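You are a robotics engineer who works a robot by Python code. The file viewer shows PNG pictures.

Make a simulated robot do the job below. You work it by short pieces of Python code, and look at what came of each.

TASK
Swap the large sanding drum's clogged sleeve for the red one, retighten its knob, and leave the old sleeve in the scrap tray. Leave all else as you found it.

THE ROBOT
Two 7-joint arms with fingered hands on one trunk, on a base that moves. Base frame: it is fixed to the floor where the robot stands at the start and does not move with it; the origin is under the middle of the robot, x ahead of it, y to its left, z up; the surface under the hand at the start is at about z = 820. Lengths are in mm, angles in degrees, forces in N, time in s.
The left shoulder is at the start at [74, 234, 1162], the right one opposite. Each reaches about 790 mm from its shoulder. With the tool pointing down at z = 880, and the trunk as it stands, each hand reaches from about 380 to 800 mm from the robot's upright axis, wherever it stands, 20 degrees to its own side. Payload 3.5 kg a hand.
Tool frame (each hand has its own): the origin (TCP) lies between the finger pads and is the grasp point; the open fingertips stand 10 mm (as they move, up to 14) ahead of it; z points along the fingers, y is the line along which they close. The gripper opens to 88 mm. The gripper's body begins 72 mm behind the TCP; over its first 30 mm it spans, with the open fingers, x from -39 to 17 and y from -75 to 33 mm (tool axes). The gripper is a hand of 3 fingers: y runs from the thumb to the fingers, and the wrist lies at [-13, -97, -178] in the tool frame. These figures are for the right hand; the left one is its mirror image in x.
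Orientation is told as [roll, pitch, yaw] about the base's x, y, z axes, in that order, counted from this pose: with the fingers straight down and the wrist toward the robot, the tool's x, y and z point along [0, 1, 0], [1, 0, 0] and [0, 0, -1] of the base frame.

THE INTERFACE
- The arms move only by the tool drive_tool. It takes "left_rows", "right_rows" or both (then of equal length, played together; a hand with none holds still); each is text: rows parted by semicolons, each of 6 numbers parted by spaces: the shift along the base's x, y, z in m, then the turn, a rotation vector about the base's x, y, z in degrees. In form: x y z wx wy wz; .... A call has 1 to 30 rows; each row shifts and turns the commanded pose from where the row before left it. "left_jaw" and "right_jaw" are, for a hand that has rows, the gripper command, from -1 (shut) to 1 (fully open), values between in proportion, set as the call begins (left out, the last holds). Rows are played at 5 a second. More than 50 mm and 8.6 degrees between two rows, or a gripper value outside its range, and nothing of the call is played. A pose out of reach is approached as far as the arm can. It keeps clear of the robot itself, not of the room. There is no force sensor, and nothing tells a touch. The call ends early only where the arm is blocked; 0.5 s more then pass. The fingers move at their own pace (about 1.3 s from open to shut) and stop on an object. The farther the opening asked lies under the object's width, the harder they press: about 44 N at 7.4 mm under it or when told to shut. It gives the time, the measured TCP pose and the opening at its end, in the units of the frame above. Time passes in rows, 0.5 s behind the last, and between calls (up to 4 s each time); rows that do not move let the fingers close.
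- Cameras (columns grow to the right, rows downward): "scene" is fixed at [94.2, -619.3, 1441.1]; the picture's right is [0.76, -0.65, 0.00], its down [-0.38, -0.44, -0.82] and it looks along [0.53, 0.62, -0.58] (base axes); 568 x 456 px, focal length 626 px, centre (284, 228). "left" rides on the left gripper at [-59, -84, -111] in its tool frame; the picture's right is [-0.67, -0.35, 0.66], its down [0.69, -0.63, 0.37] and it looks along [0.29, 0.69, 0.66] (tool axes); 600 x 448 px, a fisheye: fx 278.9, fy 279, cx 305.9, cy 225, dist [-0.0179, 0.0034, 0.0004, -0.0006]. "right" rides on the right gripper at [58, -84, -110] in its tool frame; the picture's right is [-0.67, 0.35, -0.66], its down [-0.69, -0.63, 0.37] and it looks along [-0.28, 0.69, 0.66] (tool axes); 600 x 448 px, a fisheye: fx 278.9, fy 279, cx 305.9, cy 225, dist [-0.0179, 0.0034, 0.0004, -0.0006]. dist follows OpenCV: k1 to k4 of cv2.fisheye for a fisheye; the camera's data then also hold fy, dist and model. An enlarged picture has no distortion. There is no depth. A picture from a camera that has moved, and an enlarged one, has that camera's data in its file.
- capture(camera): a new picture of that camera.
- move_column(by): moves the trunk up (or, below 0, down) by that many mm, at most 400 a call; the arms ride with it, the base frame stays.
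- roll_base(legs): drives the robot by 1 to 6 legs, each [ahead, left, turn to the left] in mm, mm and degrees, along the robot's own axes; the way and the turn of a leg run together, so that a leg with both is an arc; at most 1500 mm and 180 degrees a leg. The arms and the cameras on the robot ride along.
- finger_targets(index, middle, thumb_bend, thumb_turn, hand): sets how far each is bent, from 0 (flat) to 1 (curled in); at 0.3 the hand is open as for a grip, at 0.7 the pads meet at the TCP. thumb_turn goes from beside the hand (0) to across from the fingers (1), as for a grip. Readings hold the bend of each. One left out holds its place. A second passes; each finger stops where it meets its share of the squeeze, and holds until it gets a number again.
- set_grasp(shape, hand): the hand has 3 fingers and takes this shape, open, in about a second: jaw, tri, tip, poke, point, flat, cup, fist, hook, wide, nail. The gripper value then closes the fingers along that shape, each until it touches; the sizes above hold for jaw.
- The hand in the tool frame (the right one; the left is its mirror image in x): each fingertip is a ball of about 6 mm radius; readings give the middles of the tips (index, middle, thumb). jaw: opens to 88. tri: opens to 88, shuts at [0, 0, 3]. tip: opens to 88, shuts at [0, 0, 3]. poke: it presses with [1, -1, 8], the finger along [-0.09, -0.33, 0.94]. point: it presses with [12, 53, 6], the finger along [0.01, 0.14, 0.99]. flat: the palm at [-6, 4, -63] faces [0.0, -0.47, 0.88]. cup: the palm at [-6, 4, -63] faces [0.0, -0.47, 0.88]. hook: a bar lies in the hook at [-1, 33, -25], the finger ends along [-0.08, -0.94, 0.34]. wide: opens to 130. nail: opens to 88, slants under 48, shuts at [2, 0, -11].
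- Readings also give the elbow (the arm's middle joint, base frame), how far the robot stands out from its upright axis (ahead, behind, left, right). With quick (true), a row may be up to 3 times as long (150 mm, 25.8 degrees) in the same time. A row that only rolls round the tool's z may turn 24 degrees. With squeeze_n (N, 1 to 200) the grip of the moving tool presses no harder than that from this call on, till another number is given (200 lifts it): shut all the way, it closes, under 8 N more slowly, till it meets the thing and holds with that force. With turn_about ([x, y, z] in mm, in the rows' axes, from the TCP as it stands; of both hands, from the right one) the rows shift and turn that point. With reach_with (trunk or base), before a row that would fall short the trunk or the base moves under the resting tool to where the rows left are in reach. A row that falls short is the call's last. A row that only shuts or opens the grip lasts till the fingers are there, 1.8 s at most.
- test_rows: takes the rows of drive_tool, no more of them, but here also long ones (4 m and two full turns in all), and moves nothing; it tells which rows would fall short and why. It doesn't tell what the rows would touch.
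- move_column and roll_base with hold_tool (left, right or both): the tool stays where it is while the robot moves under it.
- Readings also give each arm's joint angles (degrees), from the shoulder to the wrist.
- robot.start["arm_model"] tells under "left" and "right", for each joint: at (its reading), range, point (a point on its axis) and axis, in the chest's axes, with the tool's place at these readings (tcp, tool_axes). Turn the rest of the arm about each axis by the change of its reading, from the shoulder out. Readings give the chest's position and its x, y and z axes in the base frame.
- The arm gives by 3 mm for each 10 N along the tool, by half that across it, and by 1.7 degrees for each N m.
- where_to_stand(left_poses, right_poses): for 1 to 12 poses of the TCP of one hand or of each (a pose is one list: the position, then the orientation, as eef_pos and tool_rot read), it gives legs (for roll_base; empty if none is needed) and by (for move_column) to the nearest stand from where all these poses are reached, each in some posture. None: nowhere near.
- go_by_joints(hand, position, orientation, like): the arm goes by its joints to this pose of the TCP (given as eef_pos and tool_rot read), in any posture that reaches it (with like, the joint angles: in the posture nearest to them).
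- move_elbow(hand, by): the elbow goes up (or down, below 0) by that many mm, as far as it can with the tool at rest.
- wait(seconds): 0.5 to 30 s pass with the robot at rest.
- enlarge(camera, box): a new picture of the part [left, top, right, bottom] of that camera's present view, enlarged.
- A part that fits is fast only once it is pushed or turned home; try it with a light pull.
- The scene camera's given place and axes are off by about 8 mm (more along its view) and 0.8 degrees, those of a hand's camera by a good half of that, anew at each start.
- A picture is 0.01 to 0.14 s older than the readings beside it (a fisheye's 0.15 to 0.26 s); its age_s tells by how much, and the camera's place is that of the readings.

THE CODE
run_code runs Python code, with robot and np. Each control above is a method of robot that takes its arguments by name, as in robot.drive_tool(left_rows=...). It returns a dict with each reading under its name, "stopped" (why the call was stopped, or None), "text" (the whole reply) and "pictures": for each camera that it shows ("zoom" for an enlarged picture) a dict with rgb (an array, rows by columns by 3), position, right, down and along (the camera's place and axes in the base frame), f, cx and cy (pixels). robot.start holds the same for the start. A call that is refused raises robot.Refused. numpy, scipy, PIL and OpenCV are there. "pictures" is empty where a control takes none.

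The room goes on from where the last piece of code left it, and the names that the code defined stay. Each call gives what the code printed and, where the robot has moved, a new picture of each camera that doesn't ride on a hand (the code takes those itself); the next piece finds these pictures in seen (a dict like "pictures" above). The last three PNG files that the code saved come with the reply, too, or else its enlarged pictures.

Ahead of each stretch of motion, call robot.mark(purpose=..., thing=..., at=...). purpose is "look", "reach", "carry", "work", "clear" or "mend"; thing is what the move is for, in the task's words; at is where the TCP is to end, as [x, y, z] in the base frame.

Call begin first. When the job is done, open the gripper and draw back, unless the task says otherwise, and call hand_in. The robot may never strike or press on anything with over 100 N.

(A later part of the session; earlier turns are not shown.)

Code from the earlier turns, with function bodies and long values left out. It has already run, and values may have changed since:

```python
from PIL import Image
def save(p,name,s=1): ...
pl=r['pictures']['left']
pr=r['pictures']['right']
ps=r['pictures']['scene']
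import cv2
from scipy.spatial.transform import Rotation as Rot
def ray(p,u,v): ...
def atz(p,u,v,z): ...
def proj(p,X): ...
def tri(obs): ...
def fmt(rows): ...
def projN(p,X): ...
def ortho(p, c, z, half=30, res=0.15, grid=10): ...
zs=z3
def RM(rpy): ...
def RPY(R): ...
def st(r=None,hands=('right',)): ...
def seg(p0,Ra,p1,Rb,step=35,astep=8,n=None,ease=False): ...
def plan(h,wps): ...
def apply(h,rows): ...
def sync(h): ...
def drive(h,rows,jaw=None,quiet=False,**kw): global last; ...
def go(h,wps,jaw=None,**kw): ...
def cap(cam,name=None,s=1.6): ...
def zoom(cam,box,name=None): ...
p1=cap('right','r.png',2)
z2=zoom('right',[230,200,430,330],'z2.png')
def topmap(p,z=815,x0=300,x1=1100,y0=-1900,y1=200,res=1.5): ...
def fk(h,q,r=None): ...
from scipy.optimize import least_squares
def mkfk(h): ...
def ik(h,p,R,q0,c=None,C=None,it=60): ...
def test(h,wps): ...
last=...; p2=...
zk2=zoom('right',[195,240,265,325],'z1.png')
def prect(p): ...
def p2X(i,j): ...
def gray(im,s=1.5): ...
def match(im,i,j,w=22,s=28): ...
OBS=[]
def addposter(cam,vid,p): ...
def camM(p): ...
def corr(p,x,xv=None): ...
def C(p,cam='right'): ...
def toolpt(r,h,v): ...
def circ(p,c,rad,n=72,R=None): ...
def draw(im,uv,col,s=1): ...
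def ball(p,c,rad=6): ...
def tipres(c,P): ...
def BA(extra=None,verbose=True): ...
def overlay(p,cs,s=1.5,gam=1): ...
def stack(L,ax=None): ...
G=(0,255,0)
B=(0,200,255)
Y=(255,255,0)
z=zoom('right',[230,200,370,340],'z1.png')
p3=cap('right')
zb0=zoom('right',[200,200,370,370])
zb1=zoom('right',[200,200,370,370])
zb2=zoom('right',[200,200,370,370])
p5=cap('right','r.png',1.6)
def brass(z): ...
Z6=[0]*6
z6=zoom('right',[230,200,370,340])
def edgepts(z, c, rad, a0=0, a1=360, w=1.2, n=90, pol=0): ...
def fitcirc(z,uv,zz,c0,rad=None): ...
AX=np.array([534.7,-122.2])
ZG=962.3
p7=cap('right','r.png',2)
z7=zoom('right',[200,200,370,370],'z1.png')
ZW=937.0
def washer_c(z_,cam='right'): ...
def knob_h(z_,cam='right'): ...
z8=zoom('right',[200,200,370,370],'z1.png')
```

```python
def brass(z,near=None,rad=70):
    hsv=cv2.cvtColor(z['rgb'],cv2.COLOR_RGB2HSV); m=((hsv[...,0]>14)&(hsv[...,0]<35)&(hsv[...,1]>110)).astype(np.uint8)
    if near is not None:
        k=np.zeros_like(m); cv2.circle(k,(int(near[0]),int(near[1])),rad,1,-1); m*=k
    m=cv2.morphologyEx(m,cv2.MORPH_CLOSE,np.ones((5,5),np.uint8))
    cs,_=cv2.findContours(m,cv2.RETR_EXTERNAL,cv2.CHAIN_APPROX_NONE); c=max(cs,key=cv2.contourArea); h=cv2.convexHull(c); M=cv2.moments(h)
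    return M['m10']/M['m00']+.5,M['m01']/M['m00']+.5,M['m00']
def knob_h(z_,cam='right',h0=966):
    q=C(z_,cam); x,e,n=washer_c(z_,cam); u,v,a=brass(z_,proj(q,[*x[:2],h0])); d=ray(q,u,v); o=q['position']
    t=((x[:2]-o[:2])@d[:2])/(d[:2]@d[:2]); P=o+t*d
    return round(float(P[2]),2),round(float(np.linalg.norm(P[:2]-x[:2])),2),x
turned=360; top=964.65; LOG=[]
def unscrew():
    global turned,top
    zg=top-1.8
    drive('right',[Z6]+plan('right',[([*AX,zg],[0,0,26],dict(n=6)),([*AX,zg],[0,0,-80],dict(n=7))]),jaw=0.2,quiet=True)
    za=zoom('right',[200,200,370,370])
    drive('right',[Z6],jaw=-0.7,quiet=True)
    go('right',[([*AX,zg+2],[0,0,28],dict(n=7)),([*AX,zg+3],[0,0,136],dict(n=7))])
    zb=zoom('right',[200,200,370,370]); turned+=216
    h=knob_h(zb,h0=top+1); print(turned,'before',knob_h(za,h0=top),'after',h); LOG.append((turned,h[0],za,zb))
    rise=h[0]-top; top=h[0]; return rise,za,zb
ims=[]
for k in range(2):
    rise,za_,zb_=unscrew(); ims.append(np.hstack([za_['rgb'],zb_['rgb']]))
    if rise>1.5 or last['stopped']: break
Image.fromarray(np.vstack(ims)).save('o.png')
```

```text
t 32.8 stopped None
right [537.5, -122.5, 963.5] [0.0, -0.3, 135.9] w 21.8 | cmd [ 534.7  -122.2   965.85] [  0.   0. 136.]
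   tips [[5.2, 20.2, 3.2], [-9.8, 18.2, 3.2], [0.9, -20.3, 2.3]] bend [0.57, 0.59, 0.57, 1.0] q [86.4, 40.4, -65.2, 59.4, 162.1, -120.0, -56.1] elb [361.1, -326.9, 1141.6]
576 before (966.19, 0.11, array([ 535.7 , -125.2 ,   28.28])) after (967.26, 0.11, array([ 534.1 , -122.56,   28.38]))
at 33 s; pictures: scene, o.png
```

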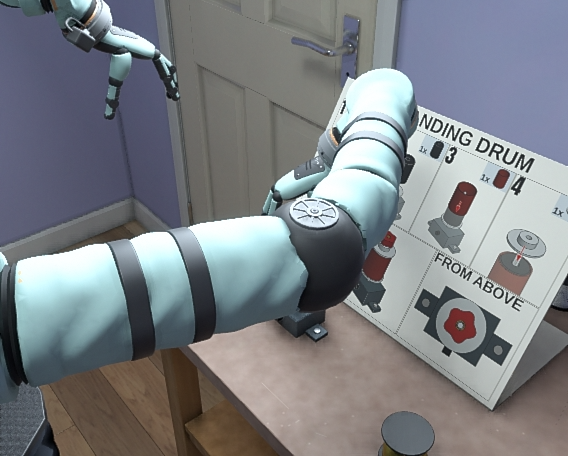

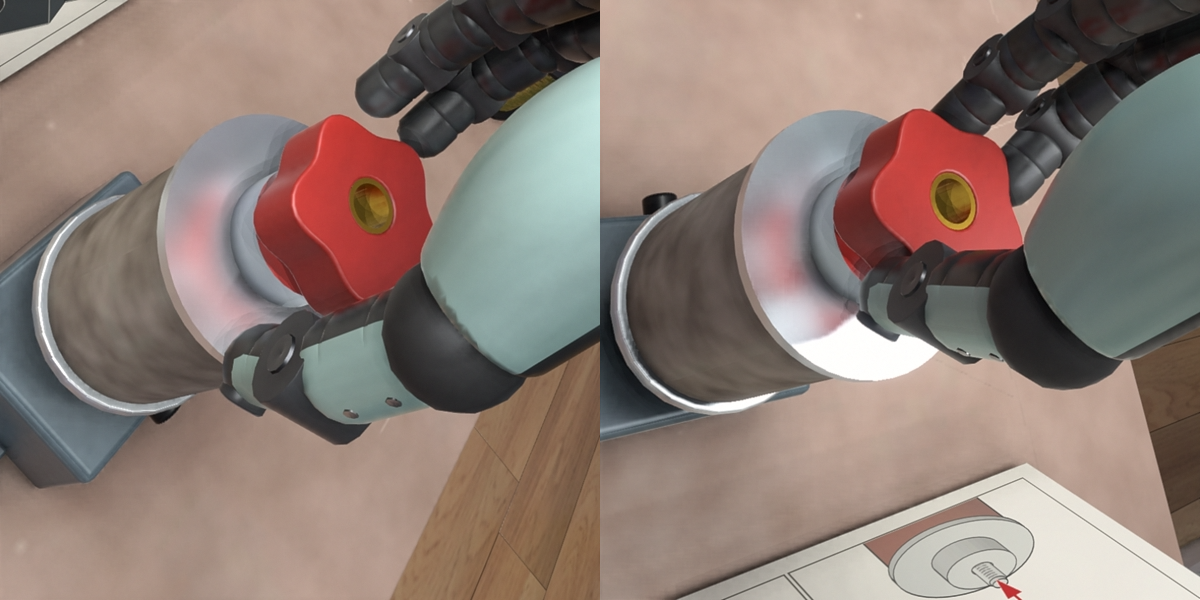

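```python
u0,v0,_=brass(zs,(278,93),45)
def scene_h(zz):
    u,v,a=brass(zz,(278,85),45); q=C(zz,'scene'); d=proj(q,[*AX,964.3])[1]-proj(q,[*AX,963.3])[1]
    return round(963.3+(v-v0)/d,2),round(u-u0,1),a
top=965.6
def unscrew():
    global turned,top
    zg=top-1.8
    drive('right',[Z6]+plan('right',[([*AX,zg],[0,0,26],dict(n=6)),([*AX,zg],[0,0,-80],dict(n=7))]),jaw=0.2,quiet=True)
    za=zoom('scene',[255,220,340,305]); h=scene_h(za); print(turned,'height',h)
    drive('right',[Z6],jaw=-0.7,quiet=True); z0=last['right_eef_pos'][2]
    go('right',[([*AX,zg+2],[0,0,28],dict(n=7)),([*AX,zg+4],[0,0,136],dict(n=7))],quiet=True)
    zb=zoom('right',[200,200,370,370]); turned+=216; z1=last['right_eef_pos'][2]
    print(turned,'grip z',z0,'end z',z1,'aim',zg+4,last['right_fingertips'],last['stopped']); LOG.append((turned,h[0],za,zb))
    top=h[0]+.9; return zg+4-z1,za,zb
lag,za_,zb_=unscrew()
save(za_,'z1.png'); save(zb_,'z2.png')
```

```text
576 height (np.float64(965.94), 0.7, 707.0)
792 grip z 962.4 end z 965.4 aim 967.8000000000001 [[4.3, 21.0, 2.6], [-9.8, 18.3, 3.4], [1.8, -19.6, 2.3]] None
at 42 s; pictures: scene, z1.png, z2.png
```

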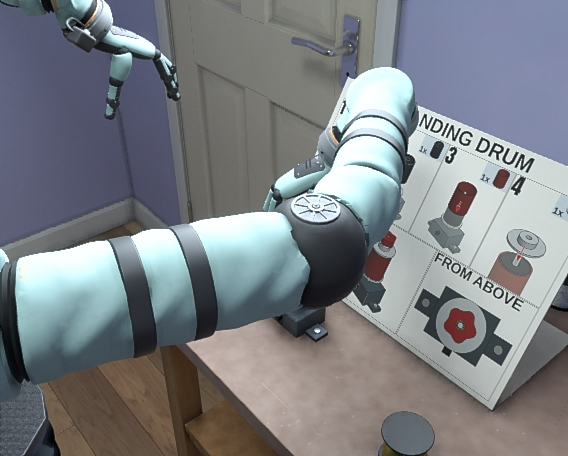

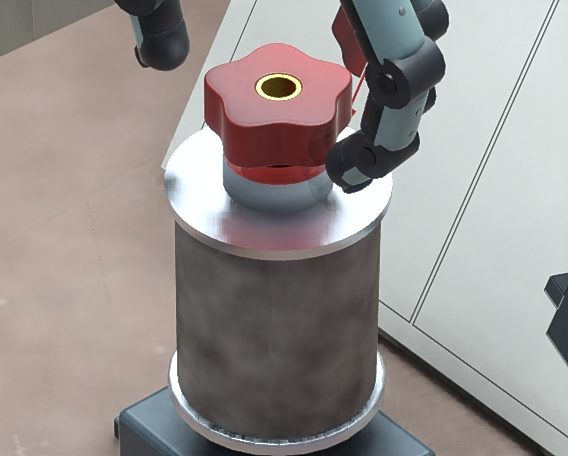

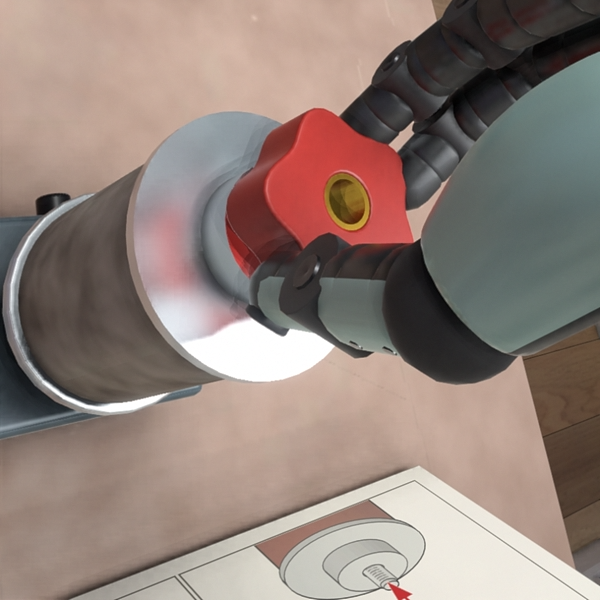

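```python
print(u0,v0,brass(za_,(278,85),45)); v0=93.0
top=966.0
for k in range(3):
    lag,za_,zb_=unscrew()
    if lag<1.2 or last['stopped']: break
save(za_,'z1.png'); save(zb_,'z2.png')
```

```text
278.8753983428935 93.808476736775 (279.6239981140971, 85.03559641678453, 707.0)
792 height (np.float64(966.44), 0.2, 723.5)
1008 grip z 963.3 end z 965.2 aim 968.2 [[4.3, 19.9, 3.2], [-10.6, 17.0, 3.8], [1.1, -21.3, 2.6]] None
1008 height (np.float64(967.13), 1.0, 709.0)
1224 grip z 965.0 end z 968.5 aim 969.5400000000001 [[5.1, 20.0, 3.0], [-9.3, 17.5, 3.3], [2.1, -21.4, 1.6]] None
at 60 s; pictures: scene, z1.png, z2.png
```

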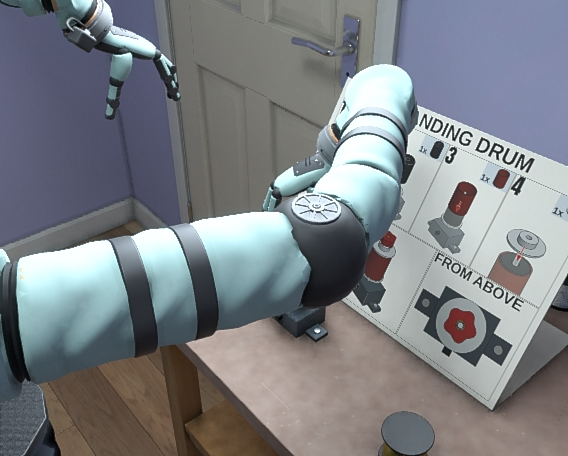

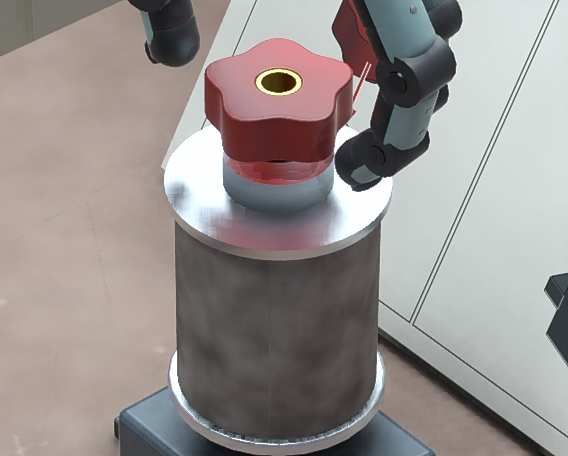

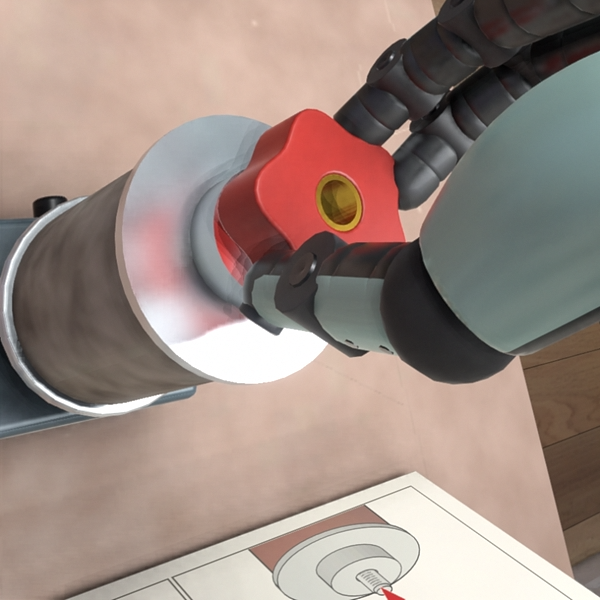

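```python
def washer_c(z_,cam='right'):
    # fit both edges of the rim: top edge on the far side, lower edge on the near side
    q=C(z_,cam); c=np.r_[AX,ZW]; az=np.degrees(np.arctan2(*(q['position'][:2]-AX)[::-1]))
    for w in (3,1.2,.7):
        A=edgepts(q,c,28.4,az+70,az+290,w=w,n=70); Bn=edgepts(q,c-[0,0,3],28.4,az-60,az+60,w=min(w,1.2),n=40)
        P=np.array([atz(q,u,v,ZW)[:2] for u,v in A]+[atz(q,u,v,ZW-3)[:2] for u,v in Bn])
        s=least_squares(lambda x:np.linalg.norm(P-x[:2],axis=1)-x[2],[*c[:2],28.4],loss='cauchy',f_scale=.15); c=np.r_[s.x[:2],ZW]
    return s.x,np.median(np.abs(s.fun)),len(P)
for t,zz in [(144,zb2),(360,z8)]+[(l[0],l[3]) for l in LOG]:
    print(t,knob_h(zz),brass(zz,(345,200))[:2])
Image.fromarray(np.hstack([LOG[-2][3]['rgb'],LOG[-1][3]['rgb']])).save('o.png')
```

```text
144 (962.16, 0.04, array([ 533.12, -122.19,   28.49])) (356.8360837547688, 214.16267411942152)
360 (964.66, 0.14, array([ 533.05, -122.21,   28.6 ])) (347.82133972992176, 204.13210732054014)
576 (965.34, 0.2, array([ 533.57, -120.8 ,   28.58])) (353.18882955051174, 201.38607031597684)
792 (965.81, 0.18, array([ 532.98, -123.56,   28.26])) (347.16639763249935, 202.01690431351446)
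1008 (967.06, 0.25, array([ 532.5, -120.5,   28.6])) (349.73885775286897, 205.19815852682146)
1224 (967.49, 0.02, array([ 533.61, -121.44,   28.64])) (339.16109785202866, 202.85277998762484)
at 60 s; pictures: o.png
```

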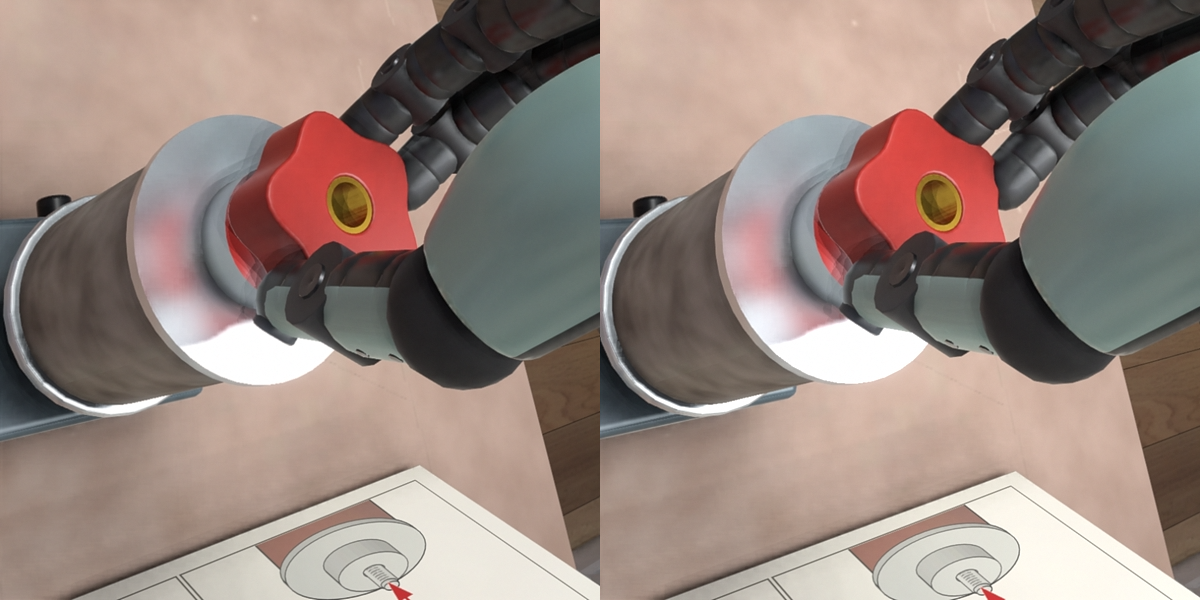

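```python
def unscrew():
    global turned
    top=963.3+1.25*turned/360; zg=top-2.5
    drive('right',[Z6]+plan('right',[([*AX,zg],[0,0,26],dict(n=6)),([*AX,zg],[0,0,-80],dict(n=7))]),jaw=0.2,quiet=True)
    za=zoom('scene',[255,220,340,305]); h=scene_h(za); print(turned,'height',h,'expected',top)
    drive('right',[Z6],jaw=-0.7,quiet=True); z0=last['right_eef_pos'][2]
    go('right',[([*AX,zg+2],[0,0,28],dict(n=7)),([*AX,zg+4.5],[0,0,136],dict(n=7))],quiet=True)
    zb=zoom('right',[200,200,370,370]); turned+=216; z1=last['right_eef_pos'][2]; k=knob_h(zb,h0=top+1)
    ex=k[0]-(963.3+1.25*turned/360)
    print(turned,'grip z',z0,'end z',z1,'aim',zg+4.5,'knob',k,'excess',round(ex,2),last['stopped']); LOG.append((turned,h[0],za,zb))
    return ex,za,zb
for k in range(3):
    ex,za_,zb_=unscrew()
    if abs(ex)>1.0 or last['stopped']: break
save(za_,'z1.png'); save(zb_,'z2.png')
```

```text
1224 height (np.float64(967.92), -0.1, 721.0) expected 967.55
1440 grip z 964.8 end z 967.4 aim 969.55 knob (968.31, 0.08, array([ 533.71, -120.87,   28.58])) excess 0.01 None
1440 height (np.float64(968.61), 0.7, 713.0) expected 968.3
1656 grip z 967.2 end z 971.3 aim 970.3 knob (975.19, 10.82, array([ 532.45, -120.16,   28.34])) excess 6.14 None
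at 79 s; pictures: scene, z1.png, z2.png
```

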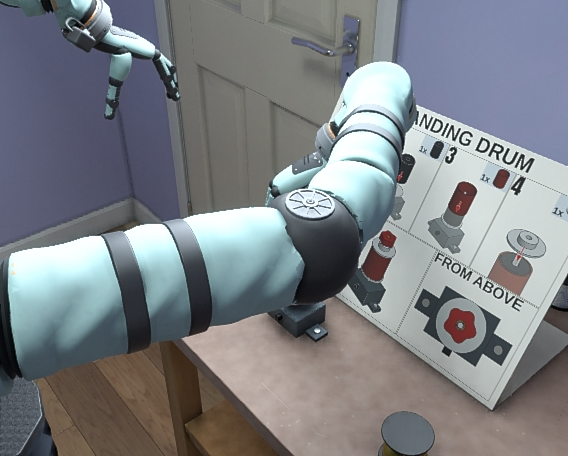

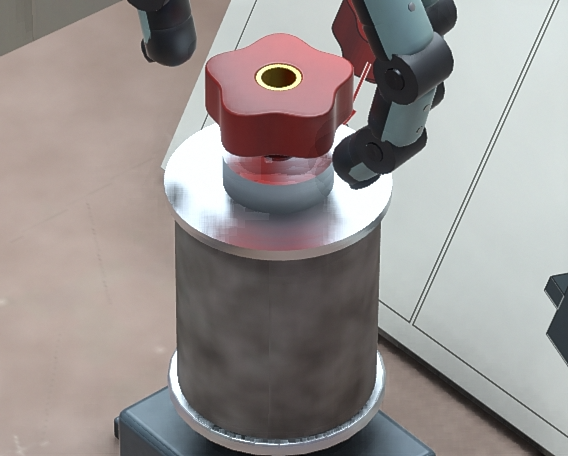

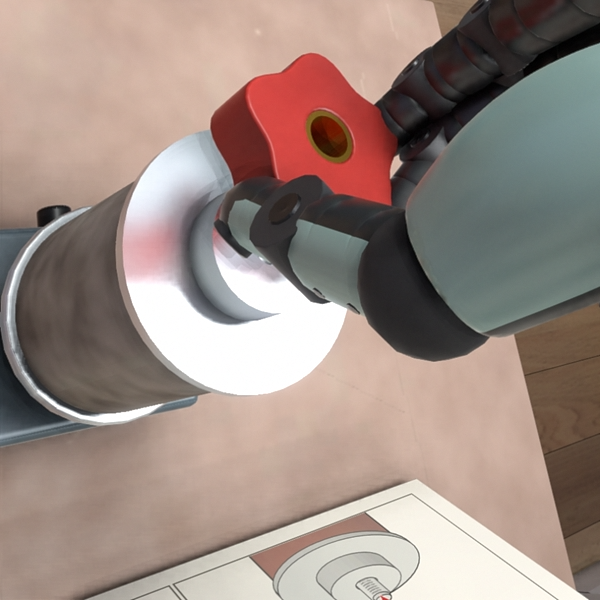

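```python
st(); 
zA=zoom('right',[255,200,355,300],'z1.png'); zB=zoom('left',[490,65,555,135],'z2.png'); zC=zoom('scene',[255,195,340,280],'z3.png')
```

```text
t 79.3 stopped None
right [534.6, -121.6, 971.3] [0.1, 0.0, 136.3] w 22.2 | cmd [ 534.7 -122.2  970.3] [  0.   0. 136.]
   tips [[0.3, 24.2, 3.3], [-8.7, 7.1, -1.8], [15.0, -14.9, 0.0]] bend [0.53, 0.71, 0.58, 0.91] q [86.3, 39.7, -65.4, 58.8, 162.2, -120.5, -56.1] elb [361.1, -325.6, 1150.2]
at 79 s; pictures: z1.png, z2.png, z3.png
```

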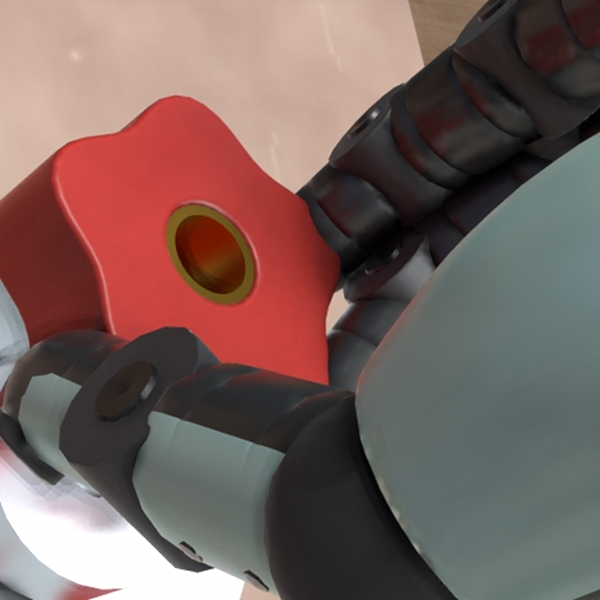

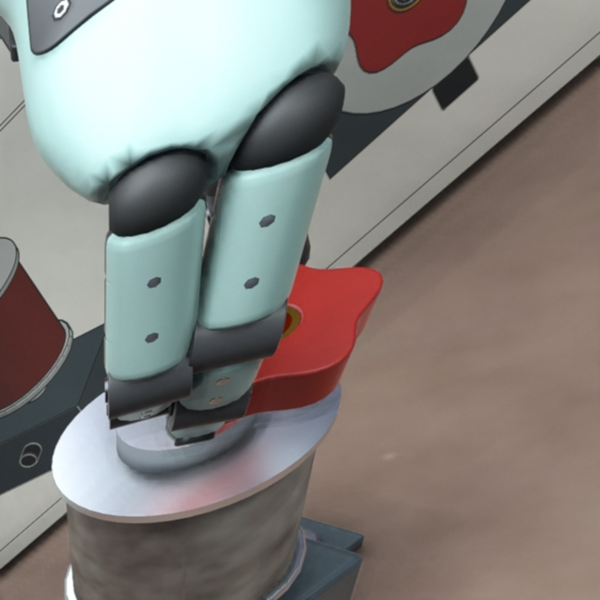

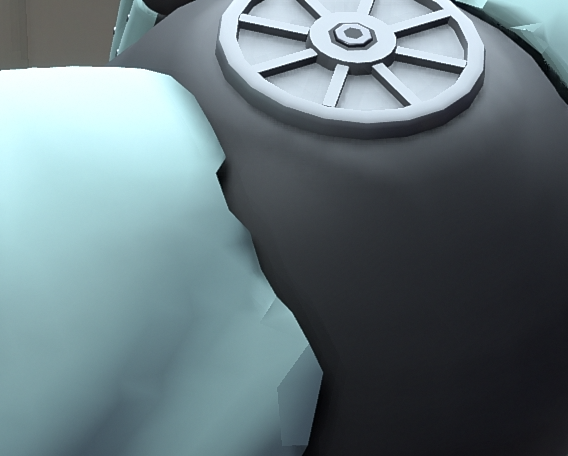

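```python
r=robot.capture(camera='right'); print(r.get('right_fingertips'),r.get('time'))
u,v,a=brass(zA,(210,250),90); print(u,v,a)
for zz in (970,972,974): print(zz,atz(C(zA),u,v,zz))
c=atz(C(zA),u,v,972)
Image.fromarray(np.vstack([np.hstack([ortho(C(zA),c,zz),ortho(C(zB,'left'),c,zz)]) for zz in (970,973)])).save('o.png')
print('table corner',tri([(C(pl,'left'),767/1.6,569/1.6),(C(pr),30/1.6,199/1.6),(C(ps,'scene'),130,284)]))
print('poster corner R',tri([(C(pr),450/1.6,393/1.6),(C(ps,'scene'),493,410),(C(p2),697/2,671/2),(C(p1),515/2,441/2)]))
print('poster corner L',tri([(C(pl,'left'),695/1.6,320/1.6),(C(pr),215/1.6,155/1.6),(C(p2),241/2,388/2),(C(p7),112/2,675/2)]))
```

```text
None None
210.28427358825292 254.48578017959002 6106.5
970 [ 517.24 -120.03  970.  ]
972 [ 517.94 -121.8   972.  ]
974 [ 518.63 -123.58  974.  ]
table corner (array([392.85, 103.38, 818.8 ]), [0.5, 2.0, 1.6])
poster corner R (array([ 606.56, -403.38,  827.13]), [2.2, 1.3, 0.2, 1.2])
poster corner L (array([609.61,  13.07, 828.39]), [2.0, 1.8, 2.0, 2.5])
at 79 s; pictures: o.png
```

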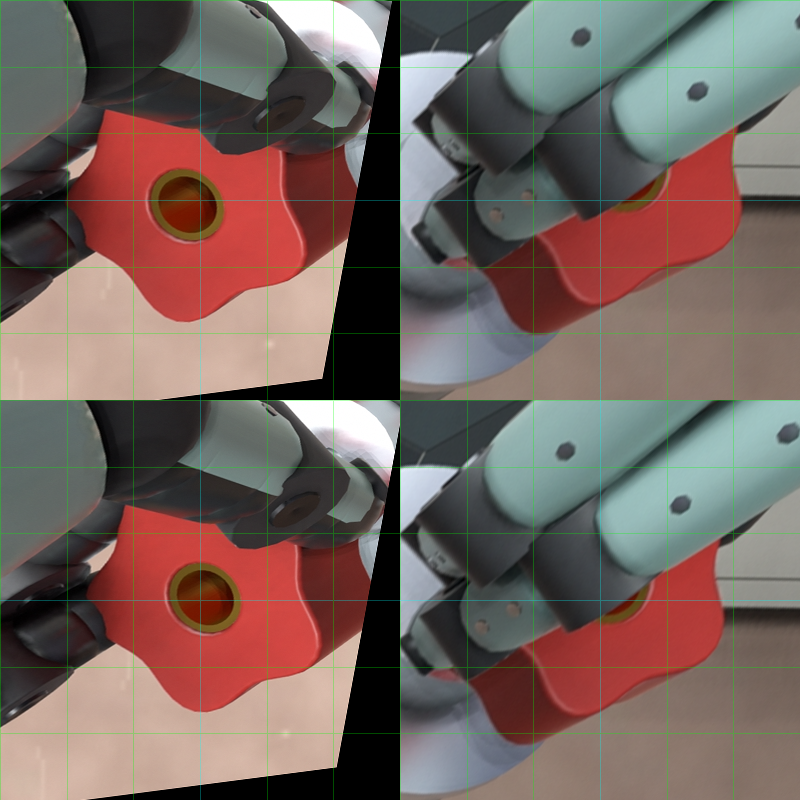

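```python
def star(th,a=16.75,b=1.65,c=0.0): return a+b*np.cos(5*th)+c*np.cos(10*th)
def snap(z,P,N,w,thr=3,sig=1.0):
    g=cv2.GaussianBlur(z['rgb'].astype(np.float32),(0,0),sig); out=[];idx=[]
    t=np.linspace(-w,w,41)
    for i,(p,n) in enumerate(zip(P,N)):
        uv=projN(z,p+np.outer(t,n))
        if uv.min()<2 or uv[:,0].max()>g.shape[1]-2 or uv[:,1].max()>g.shape[0]-2: continue
        s=cv2.remap(g,(uv[None,:,0]-.5).astype(np.float32),(uv[None,:,1]-.5).astype(np.float32),cv2.INTER_LINEAR)[0]
        d=np.linalg.norm(s[2:]-s[:-2],axis=1); k=np.argmax(d)
        if 0<k<len(d)-1 and d[k]>thr: out.append(uv[k+1]); idx.append(i)
    return np.array(out),np.array(idx)
q=C(zk2); c0=atz(q,348,272,963.3); th=np.radians(np.arange(0,360,3)); ph=np.radians(-11)
N=np.stack([np.cos(th+ph),np.sin(th+ph),0*th],1); uv,ix=snap(q,c0+N*star(th)[:,None],N,1.0)
P=np.array([atz(q,u,v,963.3) for u,v in uv])[:,:2]
def rs_(x):
    d=P-x[:2]; return np.linalg.norm(d,axis=1)-star(np.arctan2(d[:,1],d[:,0])-x[2],*x[3:])
s=least_squares(rs_,[*c0[:2],ph,16.8,1.6,0],loss='cauchy',f_scale=.1); print(s.x,np.degrees(s.x[2]),np.median(abs(s.fun))); SP=s.x[3:]
print('brass',fitcirc(q,edgepts(q,c0,5.5,w=.6),963.3,c0),fitcirc(q,edgepts(q,c0,4.3,w=.6),963.3,c0))
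def knob_model(x):
    R=Rot.from_rotvec(np.radians([x[3],x[4],0])).as_matrix()@Rot.from_euler('z',x[5],degrees=True).as_matrix()
    N=np.stack([np.cos(th),np.sin(th),0*th],1); return x[:3]+(N*star(th,*SP)[:,None])@R.T,x[:3]+(N*5.5)@R.T,N@R.T,R
def knob_res(x,obs):
    R=knob_model(x)[3]; out=[]
    for q,uv,kind in obs:
        D=np.array([ray(q,u,v) for u,v in uv]); n=R[:,2]; t=((x[:3]-q['position'])@n)/(D@n); L=(q['position']+D*t[:,None]-x[:3])@R
        rr=np.linalg.norm(L[:,:2],axis=1); out.append(rr-(star(np.arctan2(L[:,1],L[:,0]),*SP) if kind==0 else 5.5))
    return np.concatenate(out)
def knob_draw(q,x,s=1):
    im=overlay(q,[],s); A,Bb,_,R=knob_model(x); draw(im,projN(q,A),G,s); draw(im,projN(q,Bb),G,s); draw(im,projN(q,A-R[:,2]*11.5),B,s); return im
oA=np.array([(176,96),(203,108),(232,143),(262,173),(297,194),(338,250),(333,295),(327,330),(122,130),(150,108),(75,140),(55,172),(72,225),(98,270),(106,320)])
bA=cv2.ellipse2Poly((0,0),(1,1),0,0,360,30)
obs=[(C(zA),oA,0),(C(zA),np.array([(200,202),(167,238),(256,268),(225,304),(180,279),(240,222)]),1),(C(zB,'left'),np.array([(375,268),(383,277),(370,305),(355,335),(343,360),(320,372),(262,378),(335,271)]),0)]
s=least_squares(knob_res,[519,-124,974,0,0,180+8],args=(obs,),loss='soft_l1',f_scale=.3); xk=s.x; print(xk,np.median(abs(s.fun)))
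Image.fromarray(np.hstack([knob_draw(C(zA),xk),knob_draw(C(zB,'left'),xk)])).save('o.png')
```

```text
[ 535.59 -122.49   -0.24   17.04    1.88    0.04] -13.504161516358801 0.06625423977590827
brass (array([ 535.58, -122.34,    5.55]), np.float64(0.05025905441589007), 90) (array([ 535.57, -122.42,    4.41]), np.float64(0.027619138365371665), 90)
[ 518.93 -122.92  973.53   -2.52   -6.44  169.87] 0.3726727215298684
at 79 s; pictures: o.png
```

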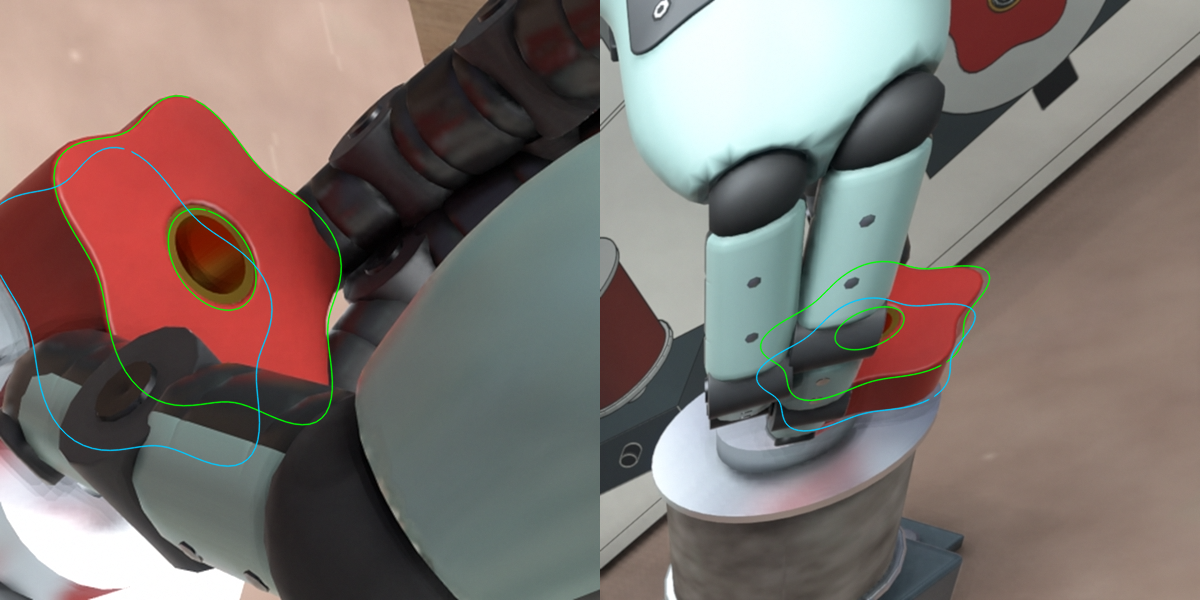

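```python
def hp(im): 
    g=cv2.cvtColor(im,cv2.COLOR_RGB2GRAY).astype(np.float32); return cv2.GaussianBlur(g,(0,0),1.5)-cv2.GaussianBlur(g,(0,0),10)
def bestz(a,b,c,half=35):
    sc=[]
    zs_=np.arange(808,832,.5)
    for zz in zs_:
        A=hp(ortho(a,c,zz,half,.7,0)); Bq=hp(ortho(b,c,zz,half,.7,0)); sc.append(np.corrcoef(A.ravel(),Bq.ravel())[0,1])
    k=int(np.argmax(sc)); return zs_[k],round(sc[k],2)
print(bestz(C(p2),C(p7),(500,0)),bestz(C(p3),C(p7),(500,0)),bestz(C(p1),C(p5),(450,-230)),bestz(C(p2),C(p5),(450,-230)),bestz(C(pr),C(p2),(450,-230)),bestz(C(ps,'scene'),C(p2),(450,-230)),bestz(C(pl,'left'),C(pr),(470,0)))
Rn=RM(last['right_tool_rot']); pn=np.array(last['right_eef_pos']); Rk=knob_model(xk)[3]
kin=Rn.T@(xk[:3]-pn); print('knob in hand',kin)
fix=Rot.from_rotvec(-np.radians([xk[3],xk[4],0])).as_matrix()
Rt=Rot.from_euler('z',-86,degrees=True).as_matrix()@fix@Rn; print(RPY(Rt))
pt=np.array([455,-205,836.])-Rt@kin; print(pt,[ (pt+Rt@np.array(t))[2]-6 for t in last['right_fingertips']])
test('right',[([525,-128,990],None),([470,-200,965],Rt),(pt+[0,0,30],None),(pt,None)])
```

```text
(np.float64(829.0), np.float64(0.19)) (np.float64(827.0), np.float64(0.16)) (np.float64(822.0), np.float64(0.74)) (np.float64(818.0), np.float64(0.54)) (np.float64(820.0), np.float64(0.82)) (np.float64(821.0), np.float64(0.87)) (np.float64(819.0), np.float64(0.95))
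knob in hand [11.79 10.41 -2.21]
[ 2.74 -6.39 50.15]
[ 457.53 -220.18  832.09] [np.float64(825.5228080018657), np.float64(828.2540055065157), np.float64(825.14233809685)]
every row is in reach
at 79 s; pictures: scene
```

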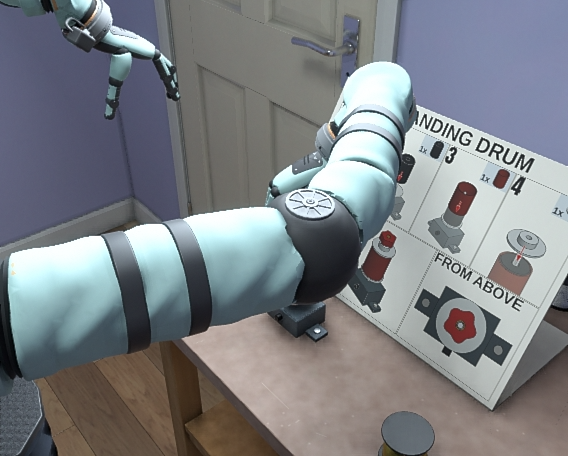

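```python
robot.mark(purpose='carry',thing='knob',at=[float(v) for v in pt.round()])
Rm=Rot.from_euler('z',-12,degrees=True).as_matrix()@Rn
go('right',[([528,-125,988],Rm,dict(n=2)),([478,-190,975],Rot.from_euler('z',28,degrees=True).as_matrix()@Rt,dict(n=6)),(pt+[0,0,50],Rt,dict(n=4)),(pt+[0,0,10],None,dict(n=3))])
zA=zoom('right',[240,180,370,310],'z1.png')
def lz(cam,X,half,name=None):
    base=cap(cam); uv=proj(C(base,cam),X); return zoom(cam,[uv[0]-half,uv[1]-half,uv[0]+half,uv[1]+half],name)
zC=lz('scene',pt,35,'z2.png')
zD=lz('right',[*AX,940],50,'z3.png')
```

```text
t 83.4 stopped None
right [458.6, -220.3, 844.6] [2.6, -6.4, 50.5] w 22.9 | cmd [ 457.53 -220.18  842.09] [ 2.74 -6.39 50.15]
   tips [[-1.7, 24.9, 3.3], [-10.2, 9.6, -0.1], [13.4, -14.1, 0.3]] bend [0.53, 0.7, 0.6, 0.93] q [46.9, 76.8, -59.5, 113.6, 89.6, -34.3, 2.8] elb [197.3, -507.5, 1106.4]
at 83 s; pictures: scene, z1.png, z2.png, z3.png
```

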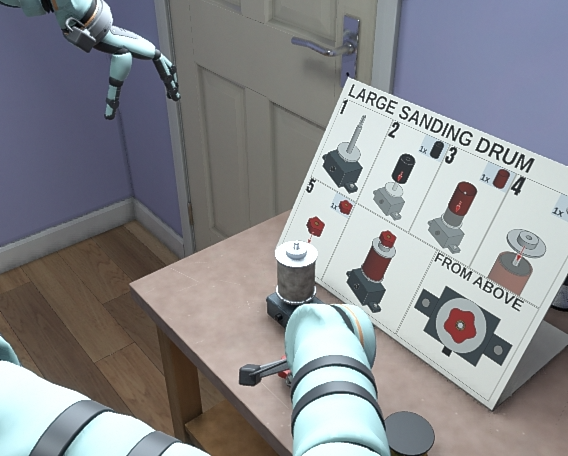

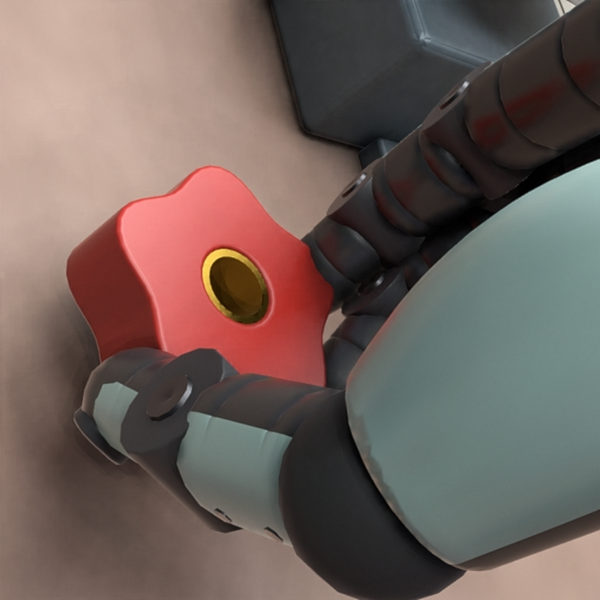

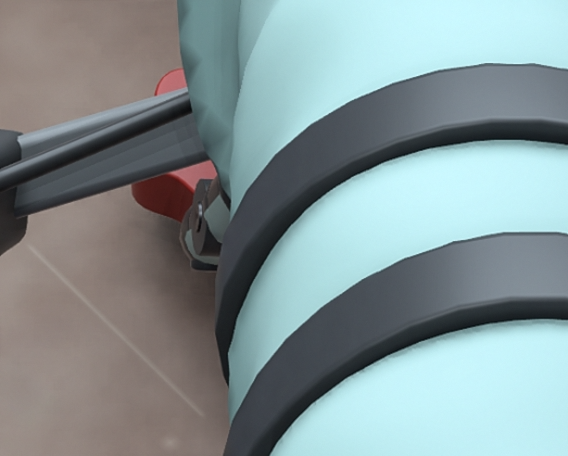

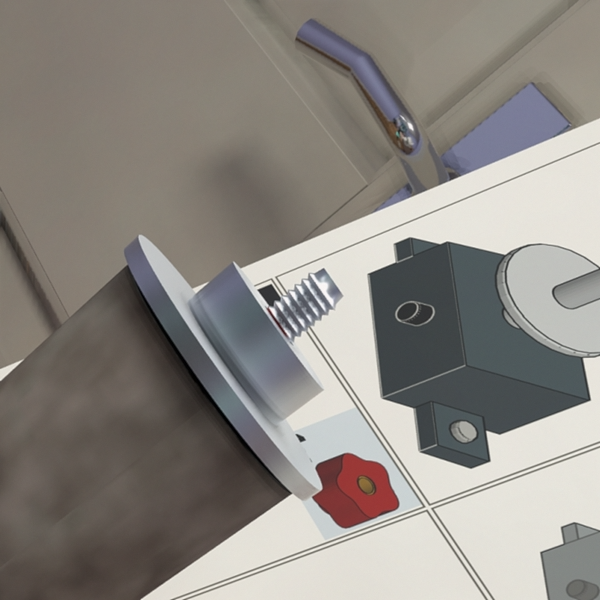

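```python
zside=zD
go('right',[(pt+[0,0,-1.5],None,dict(n=3))])
zA=zoom('right',[240,180,370,310])
robot.mark(purpose='clear',thing='knob',at=[455,-215,900])
drive('right',[Z6],jaw=0.45)
zB=zoom('right',[240,180,370,310])
Image.fromarray(np.hstack([zA['rgb'],zB['rgb']])).save('o.png')
zS=zoom('scene',[255,220,340,305],'z2.png')
L=[(958.3,3,G),(947.5,13.7,B),(937,13.7,B),(937,28.4,Y),(934,28.4,Y)]
Image.fromarray(overlay(C(zside),stack(L))).save('z1.png')
```

```text
t 84.5 stopped None
right [456.4, -219.4, 834.2] [2.7, -6.4, 50.5] w 23.0 | cmd [ 457.53 -220.18  830.59] [ 2.74 -6.39 50.15]
   tips [[0.5, 24.7, 3.4], [-10.4, 10.6, 0.0], [11.7, -14.2, 1.0]] bend [0.52, 0.69, 0.6, 0.94] q [46.0, 75.6, -59.9, 112.5, 88.4, -33.5, 2.2] elb [197.2, -504.9, 1097.9]
t 86.4 stopped None
right [458.7, -220.0, 834.2] [2.6, -6.2, 50.5] w 67.6 | cmd [ 457.53 -220.18  830.59] [ 2.74 -6.39 50.15]
   tips [[5.5, 37.4, 4.0], [-8.7, 38.3, 2.7], [-0.9, -40.2, 3.2]] bend [0.41, 0.41, 0.38, 0.99] q [46.1, 75.5, -59.9, 112.4, 88.2, -33.7, 2.5] elb [198.7, -505.5, 1095.5]
at 86 s; pictures: scene, o.png, z2.png, z1.png
```

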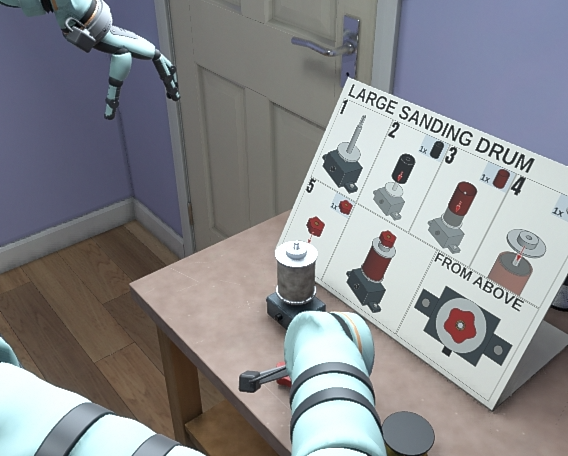

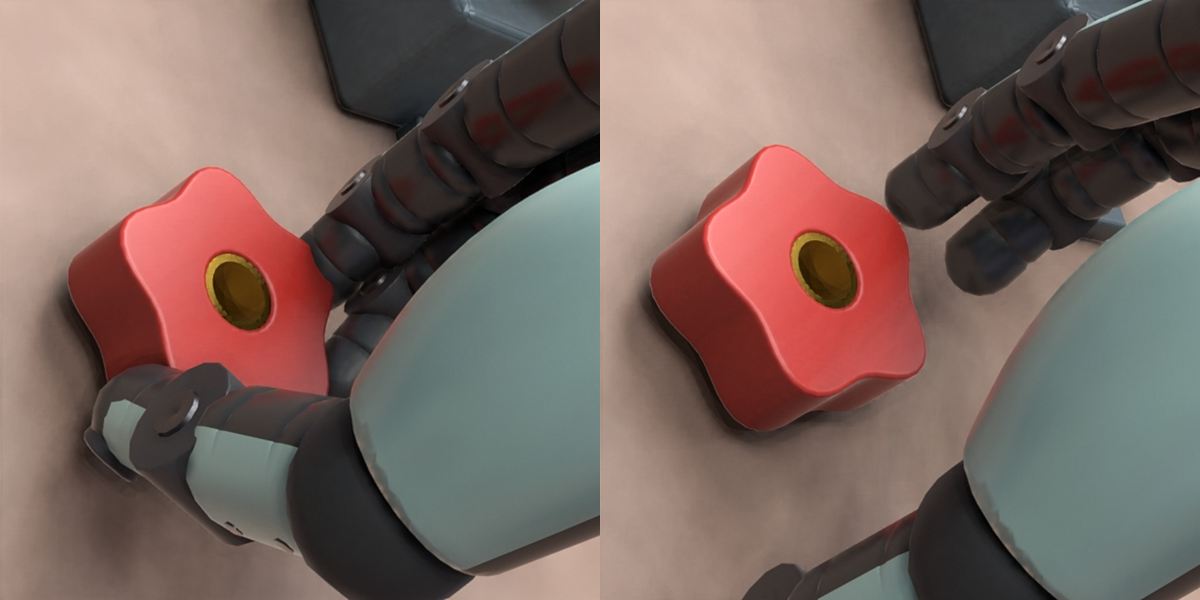

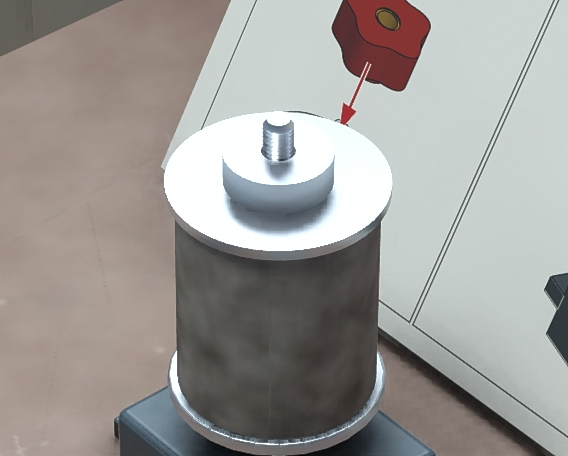

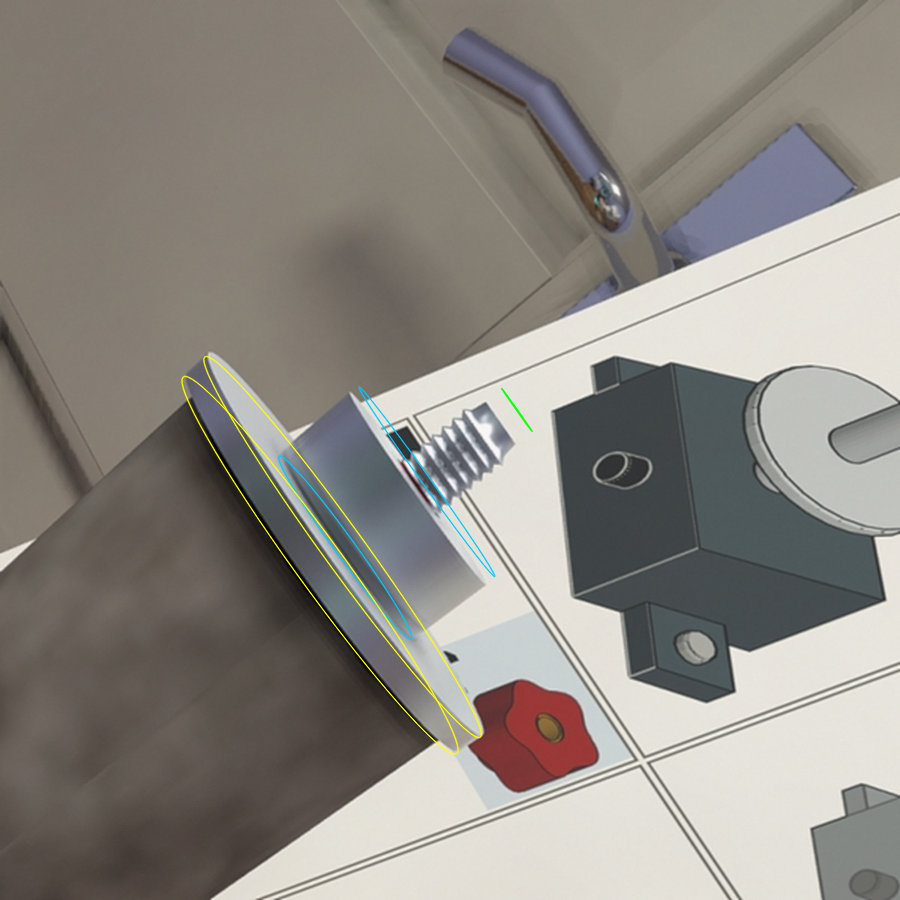

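```python
zknob=zB
sync('right')
AX=np.array([534.4,-122.0])
robot.mark(purpose='reach',thing='washer',at=[534,-122,947])
go('right',[([459,-218,880],[0,0,48],dict(n=2)),([480,-190,965],[0,0,42],dict(n=3)),([520,-138,985],[0,0,37],dict(n=2)),([*AX,975],[0,0,35],dict(n=2))],jaw=0.05)
zA=zoom('right',[190,190,370,370]); print(washer_c(zA))
L=[(955.8,3,G),(946.3,13.7,B),(937,28.4,Y),(934,28.4,Y)]
zB=zoom('left',[485,70,560,200]); print(washer_c(zB,'left'))
Image.fromarray(np.hstack([overlay(C(zA),stack(L),1.3),overlay(C(zB,'left'),stack(L),1.3)])).save('o.png')
```

```text
t 89.4 stopped None
right [535.0, -120.2, 972.9] [0.3, -0.3, 35.2] w 45.7 | cmd [ 534.4 -122.   975. ] [ 0.  0. 35.]
   tips [[5.8, 29.7, 2.4], [-9.3, 29.5, 3.4], [0.0, -30.0, 3.3]] bend [0.49, 0.49, 0.49, 1.0] q [76.3, 60.8, -61.9, 108.5, 87.2, -69.4, 52.2] elb [302.2, -427.5, 1145.5]
(array([ 536.77, -120.86,   28.04]), np.float64(0.14009397160511128), 73)
(array([ 535.97, -121.84,   28.5 ]), np.float64(0.10714196420615707), 94)
at 89 s; pictures: scene, o.png
```

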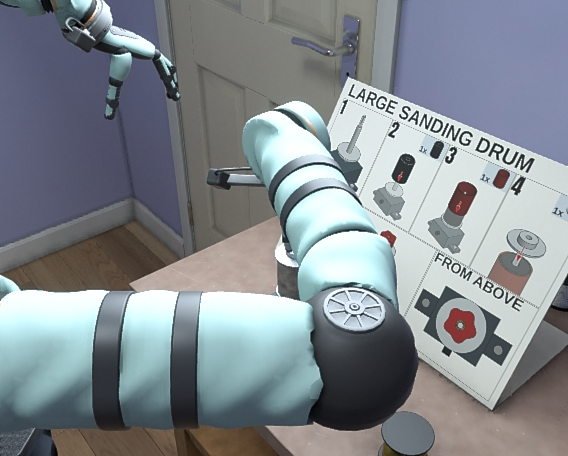

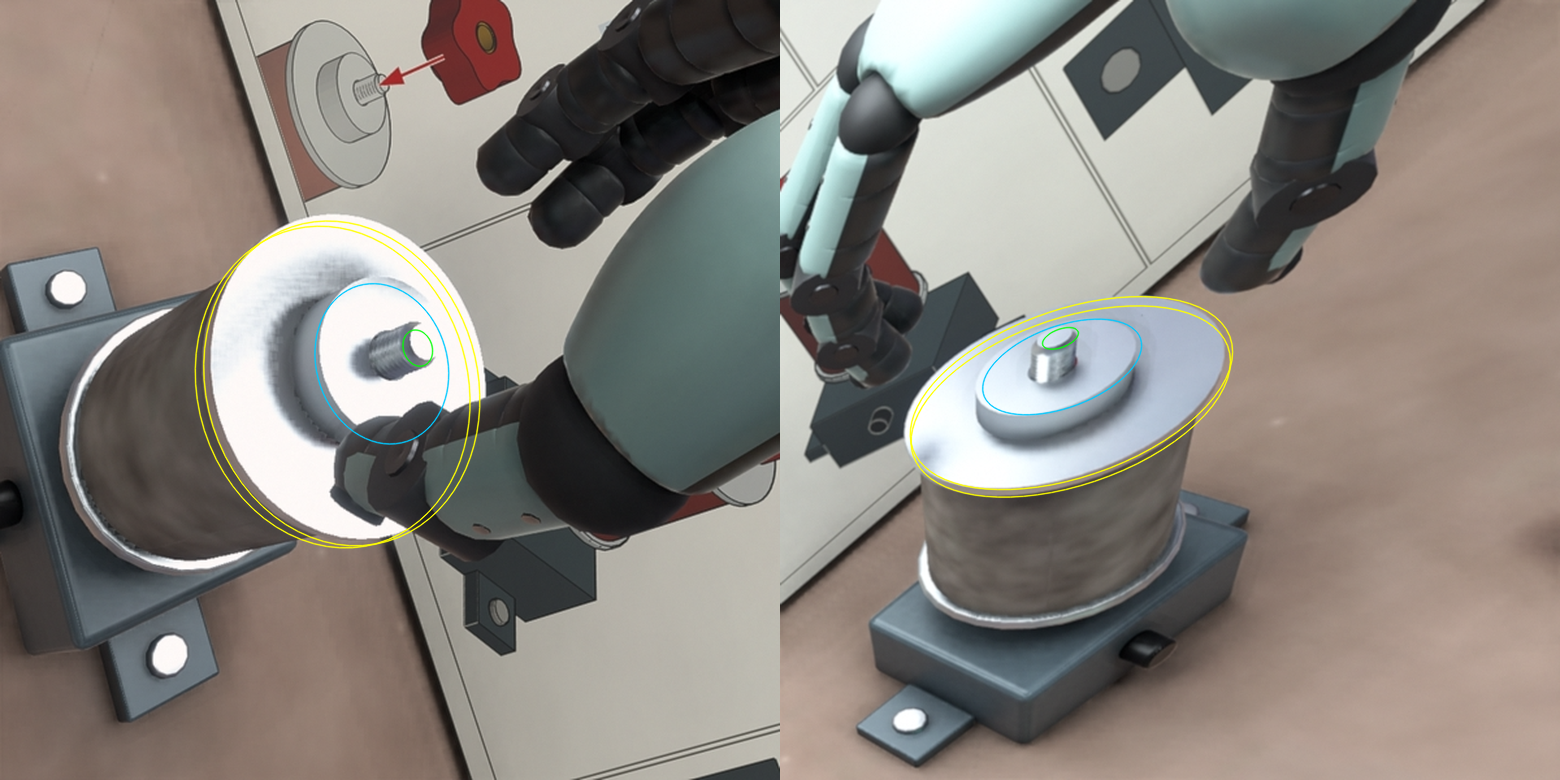

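```python
def rel(h,d,dyaw=0,n=1):
    return [list(np.array(d,float)/n/1000)+[0,0,dyaw/n]]*n
drive('right',rel('right',[0.3,-0.9,-19],n=2)+rel('right',[0,0,-8.3],n=2),jaw=-0.05)
zA=zoom('right',[220,190,370,340]); zB=zoom('left',[490,75,555,150])
drive('right',[Z6],jaw=-1,squeeze_n=14)
zC=zoom('right',[220,190,370,340]); zD=zoom('left',[490,75,555,150])
Image.fromarray(np.vstack([np.hstack([zA['rgb'],zB['rgb']]),np.hstack([zC['rgb'],zD['rgb']])])).save('o.png')
```

```text
t 90.5 stopped None
right [533.9, -122.1, 945.5] [0.3, -0.3, 35.2] w 41.9 | cmd [ 534.7 -122.9  947.7] [ 0.  0. 35.]
   tips [[5.0, 27.6, 2.6], [-9.3, 27.7, 3.3], [0.1, -27.3, 2.7]] bend [0.51, 0.51, 0.5, 1.0] q [73.2, 59.9, -62.6, 108.2, 83.1, -67.1, 51.7] elb [303.3, -428.3, 1131.2]
t 91.4 stopped None
right [534.4, -120.9, 946.1] [0.3, -0.3, 35.2] w 30.8 | cmd [ 534.7 -122.9  947.7] [ 0.  0. 35.]
   tips [[4.8, 16.3, 3.1], [-8.9, 18.2, 2.7], [0.2, -26.2, 2.3]] bend [0.59, 0.59, 0.53, 1.0] q [73.3, 59.9, -62.6, 108.1, 83.2, -67.1, 51.7] elb [303.3, -428.3, 1131.2]
at 92 s; pictures: scene, o.png
```

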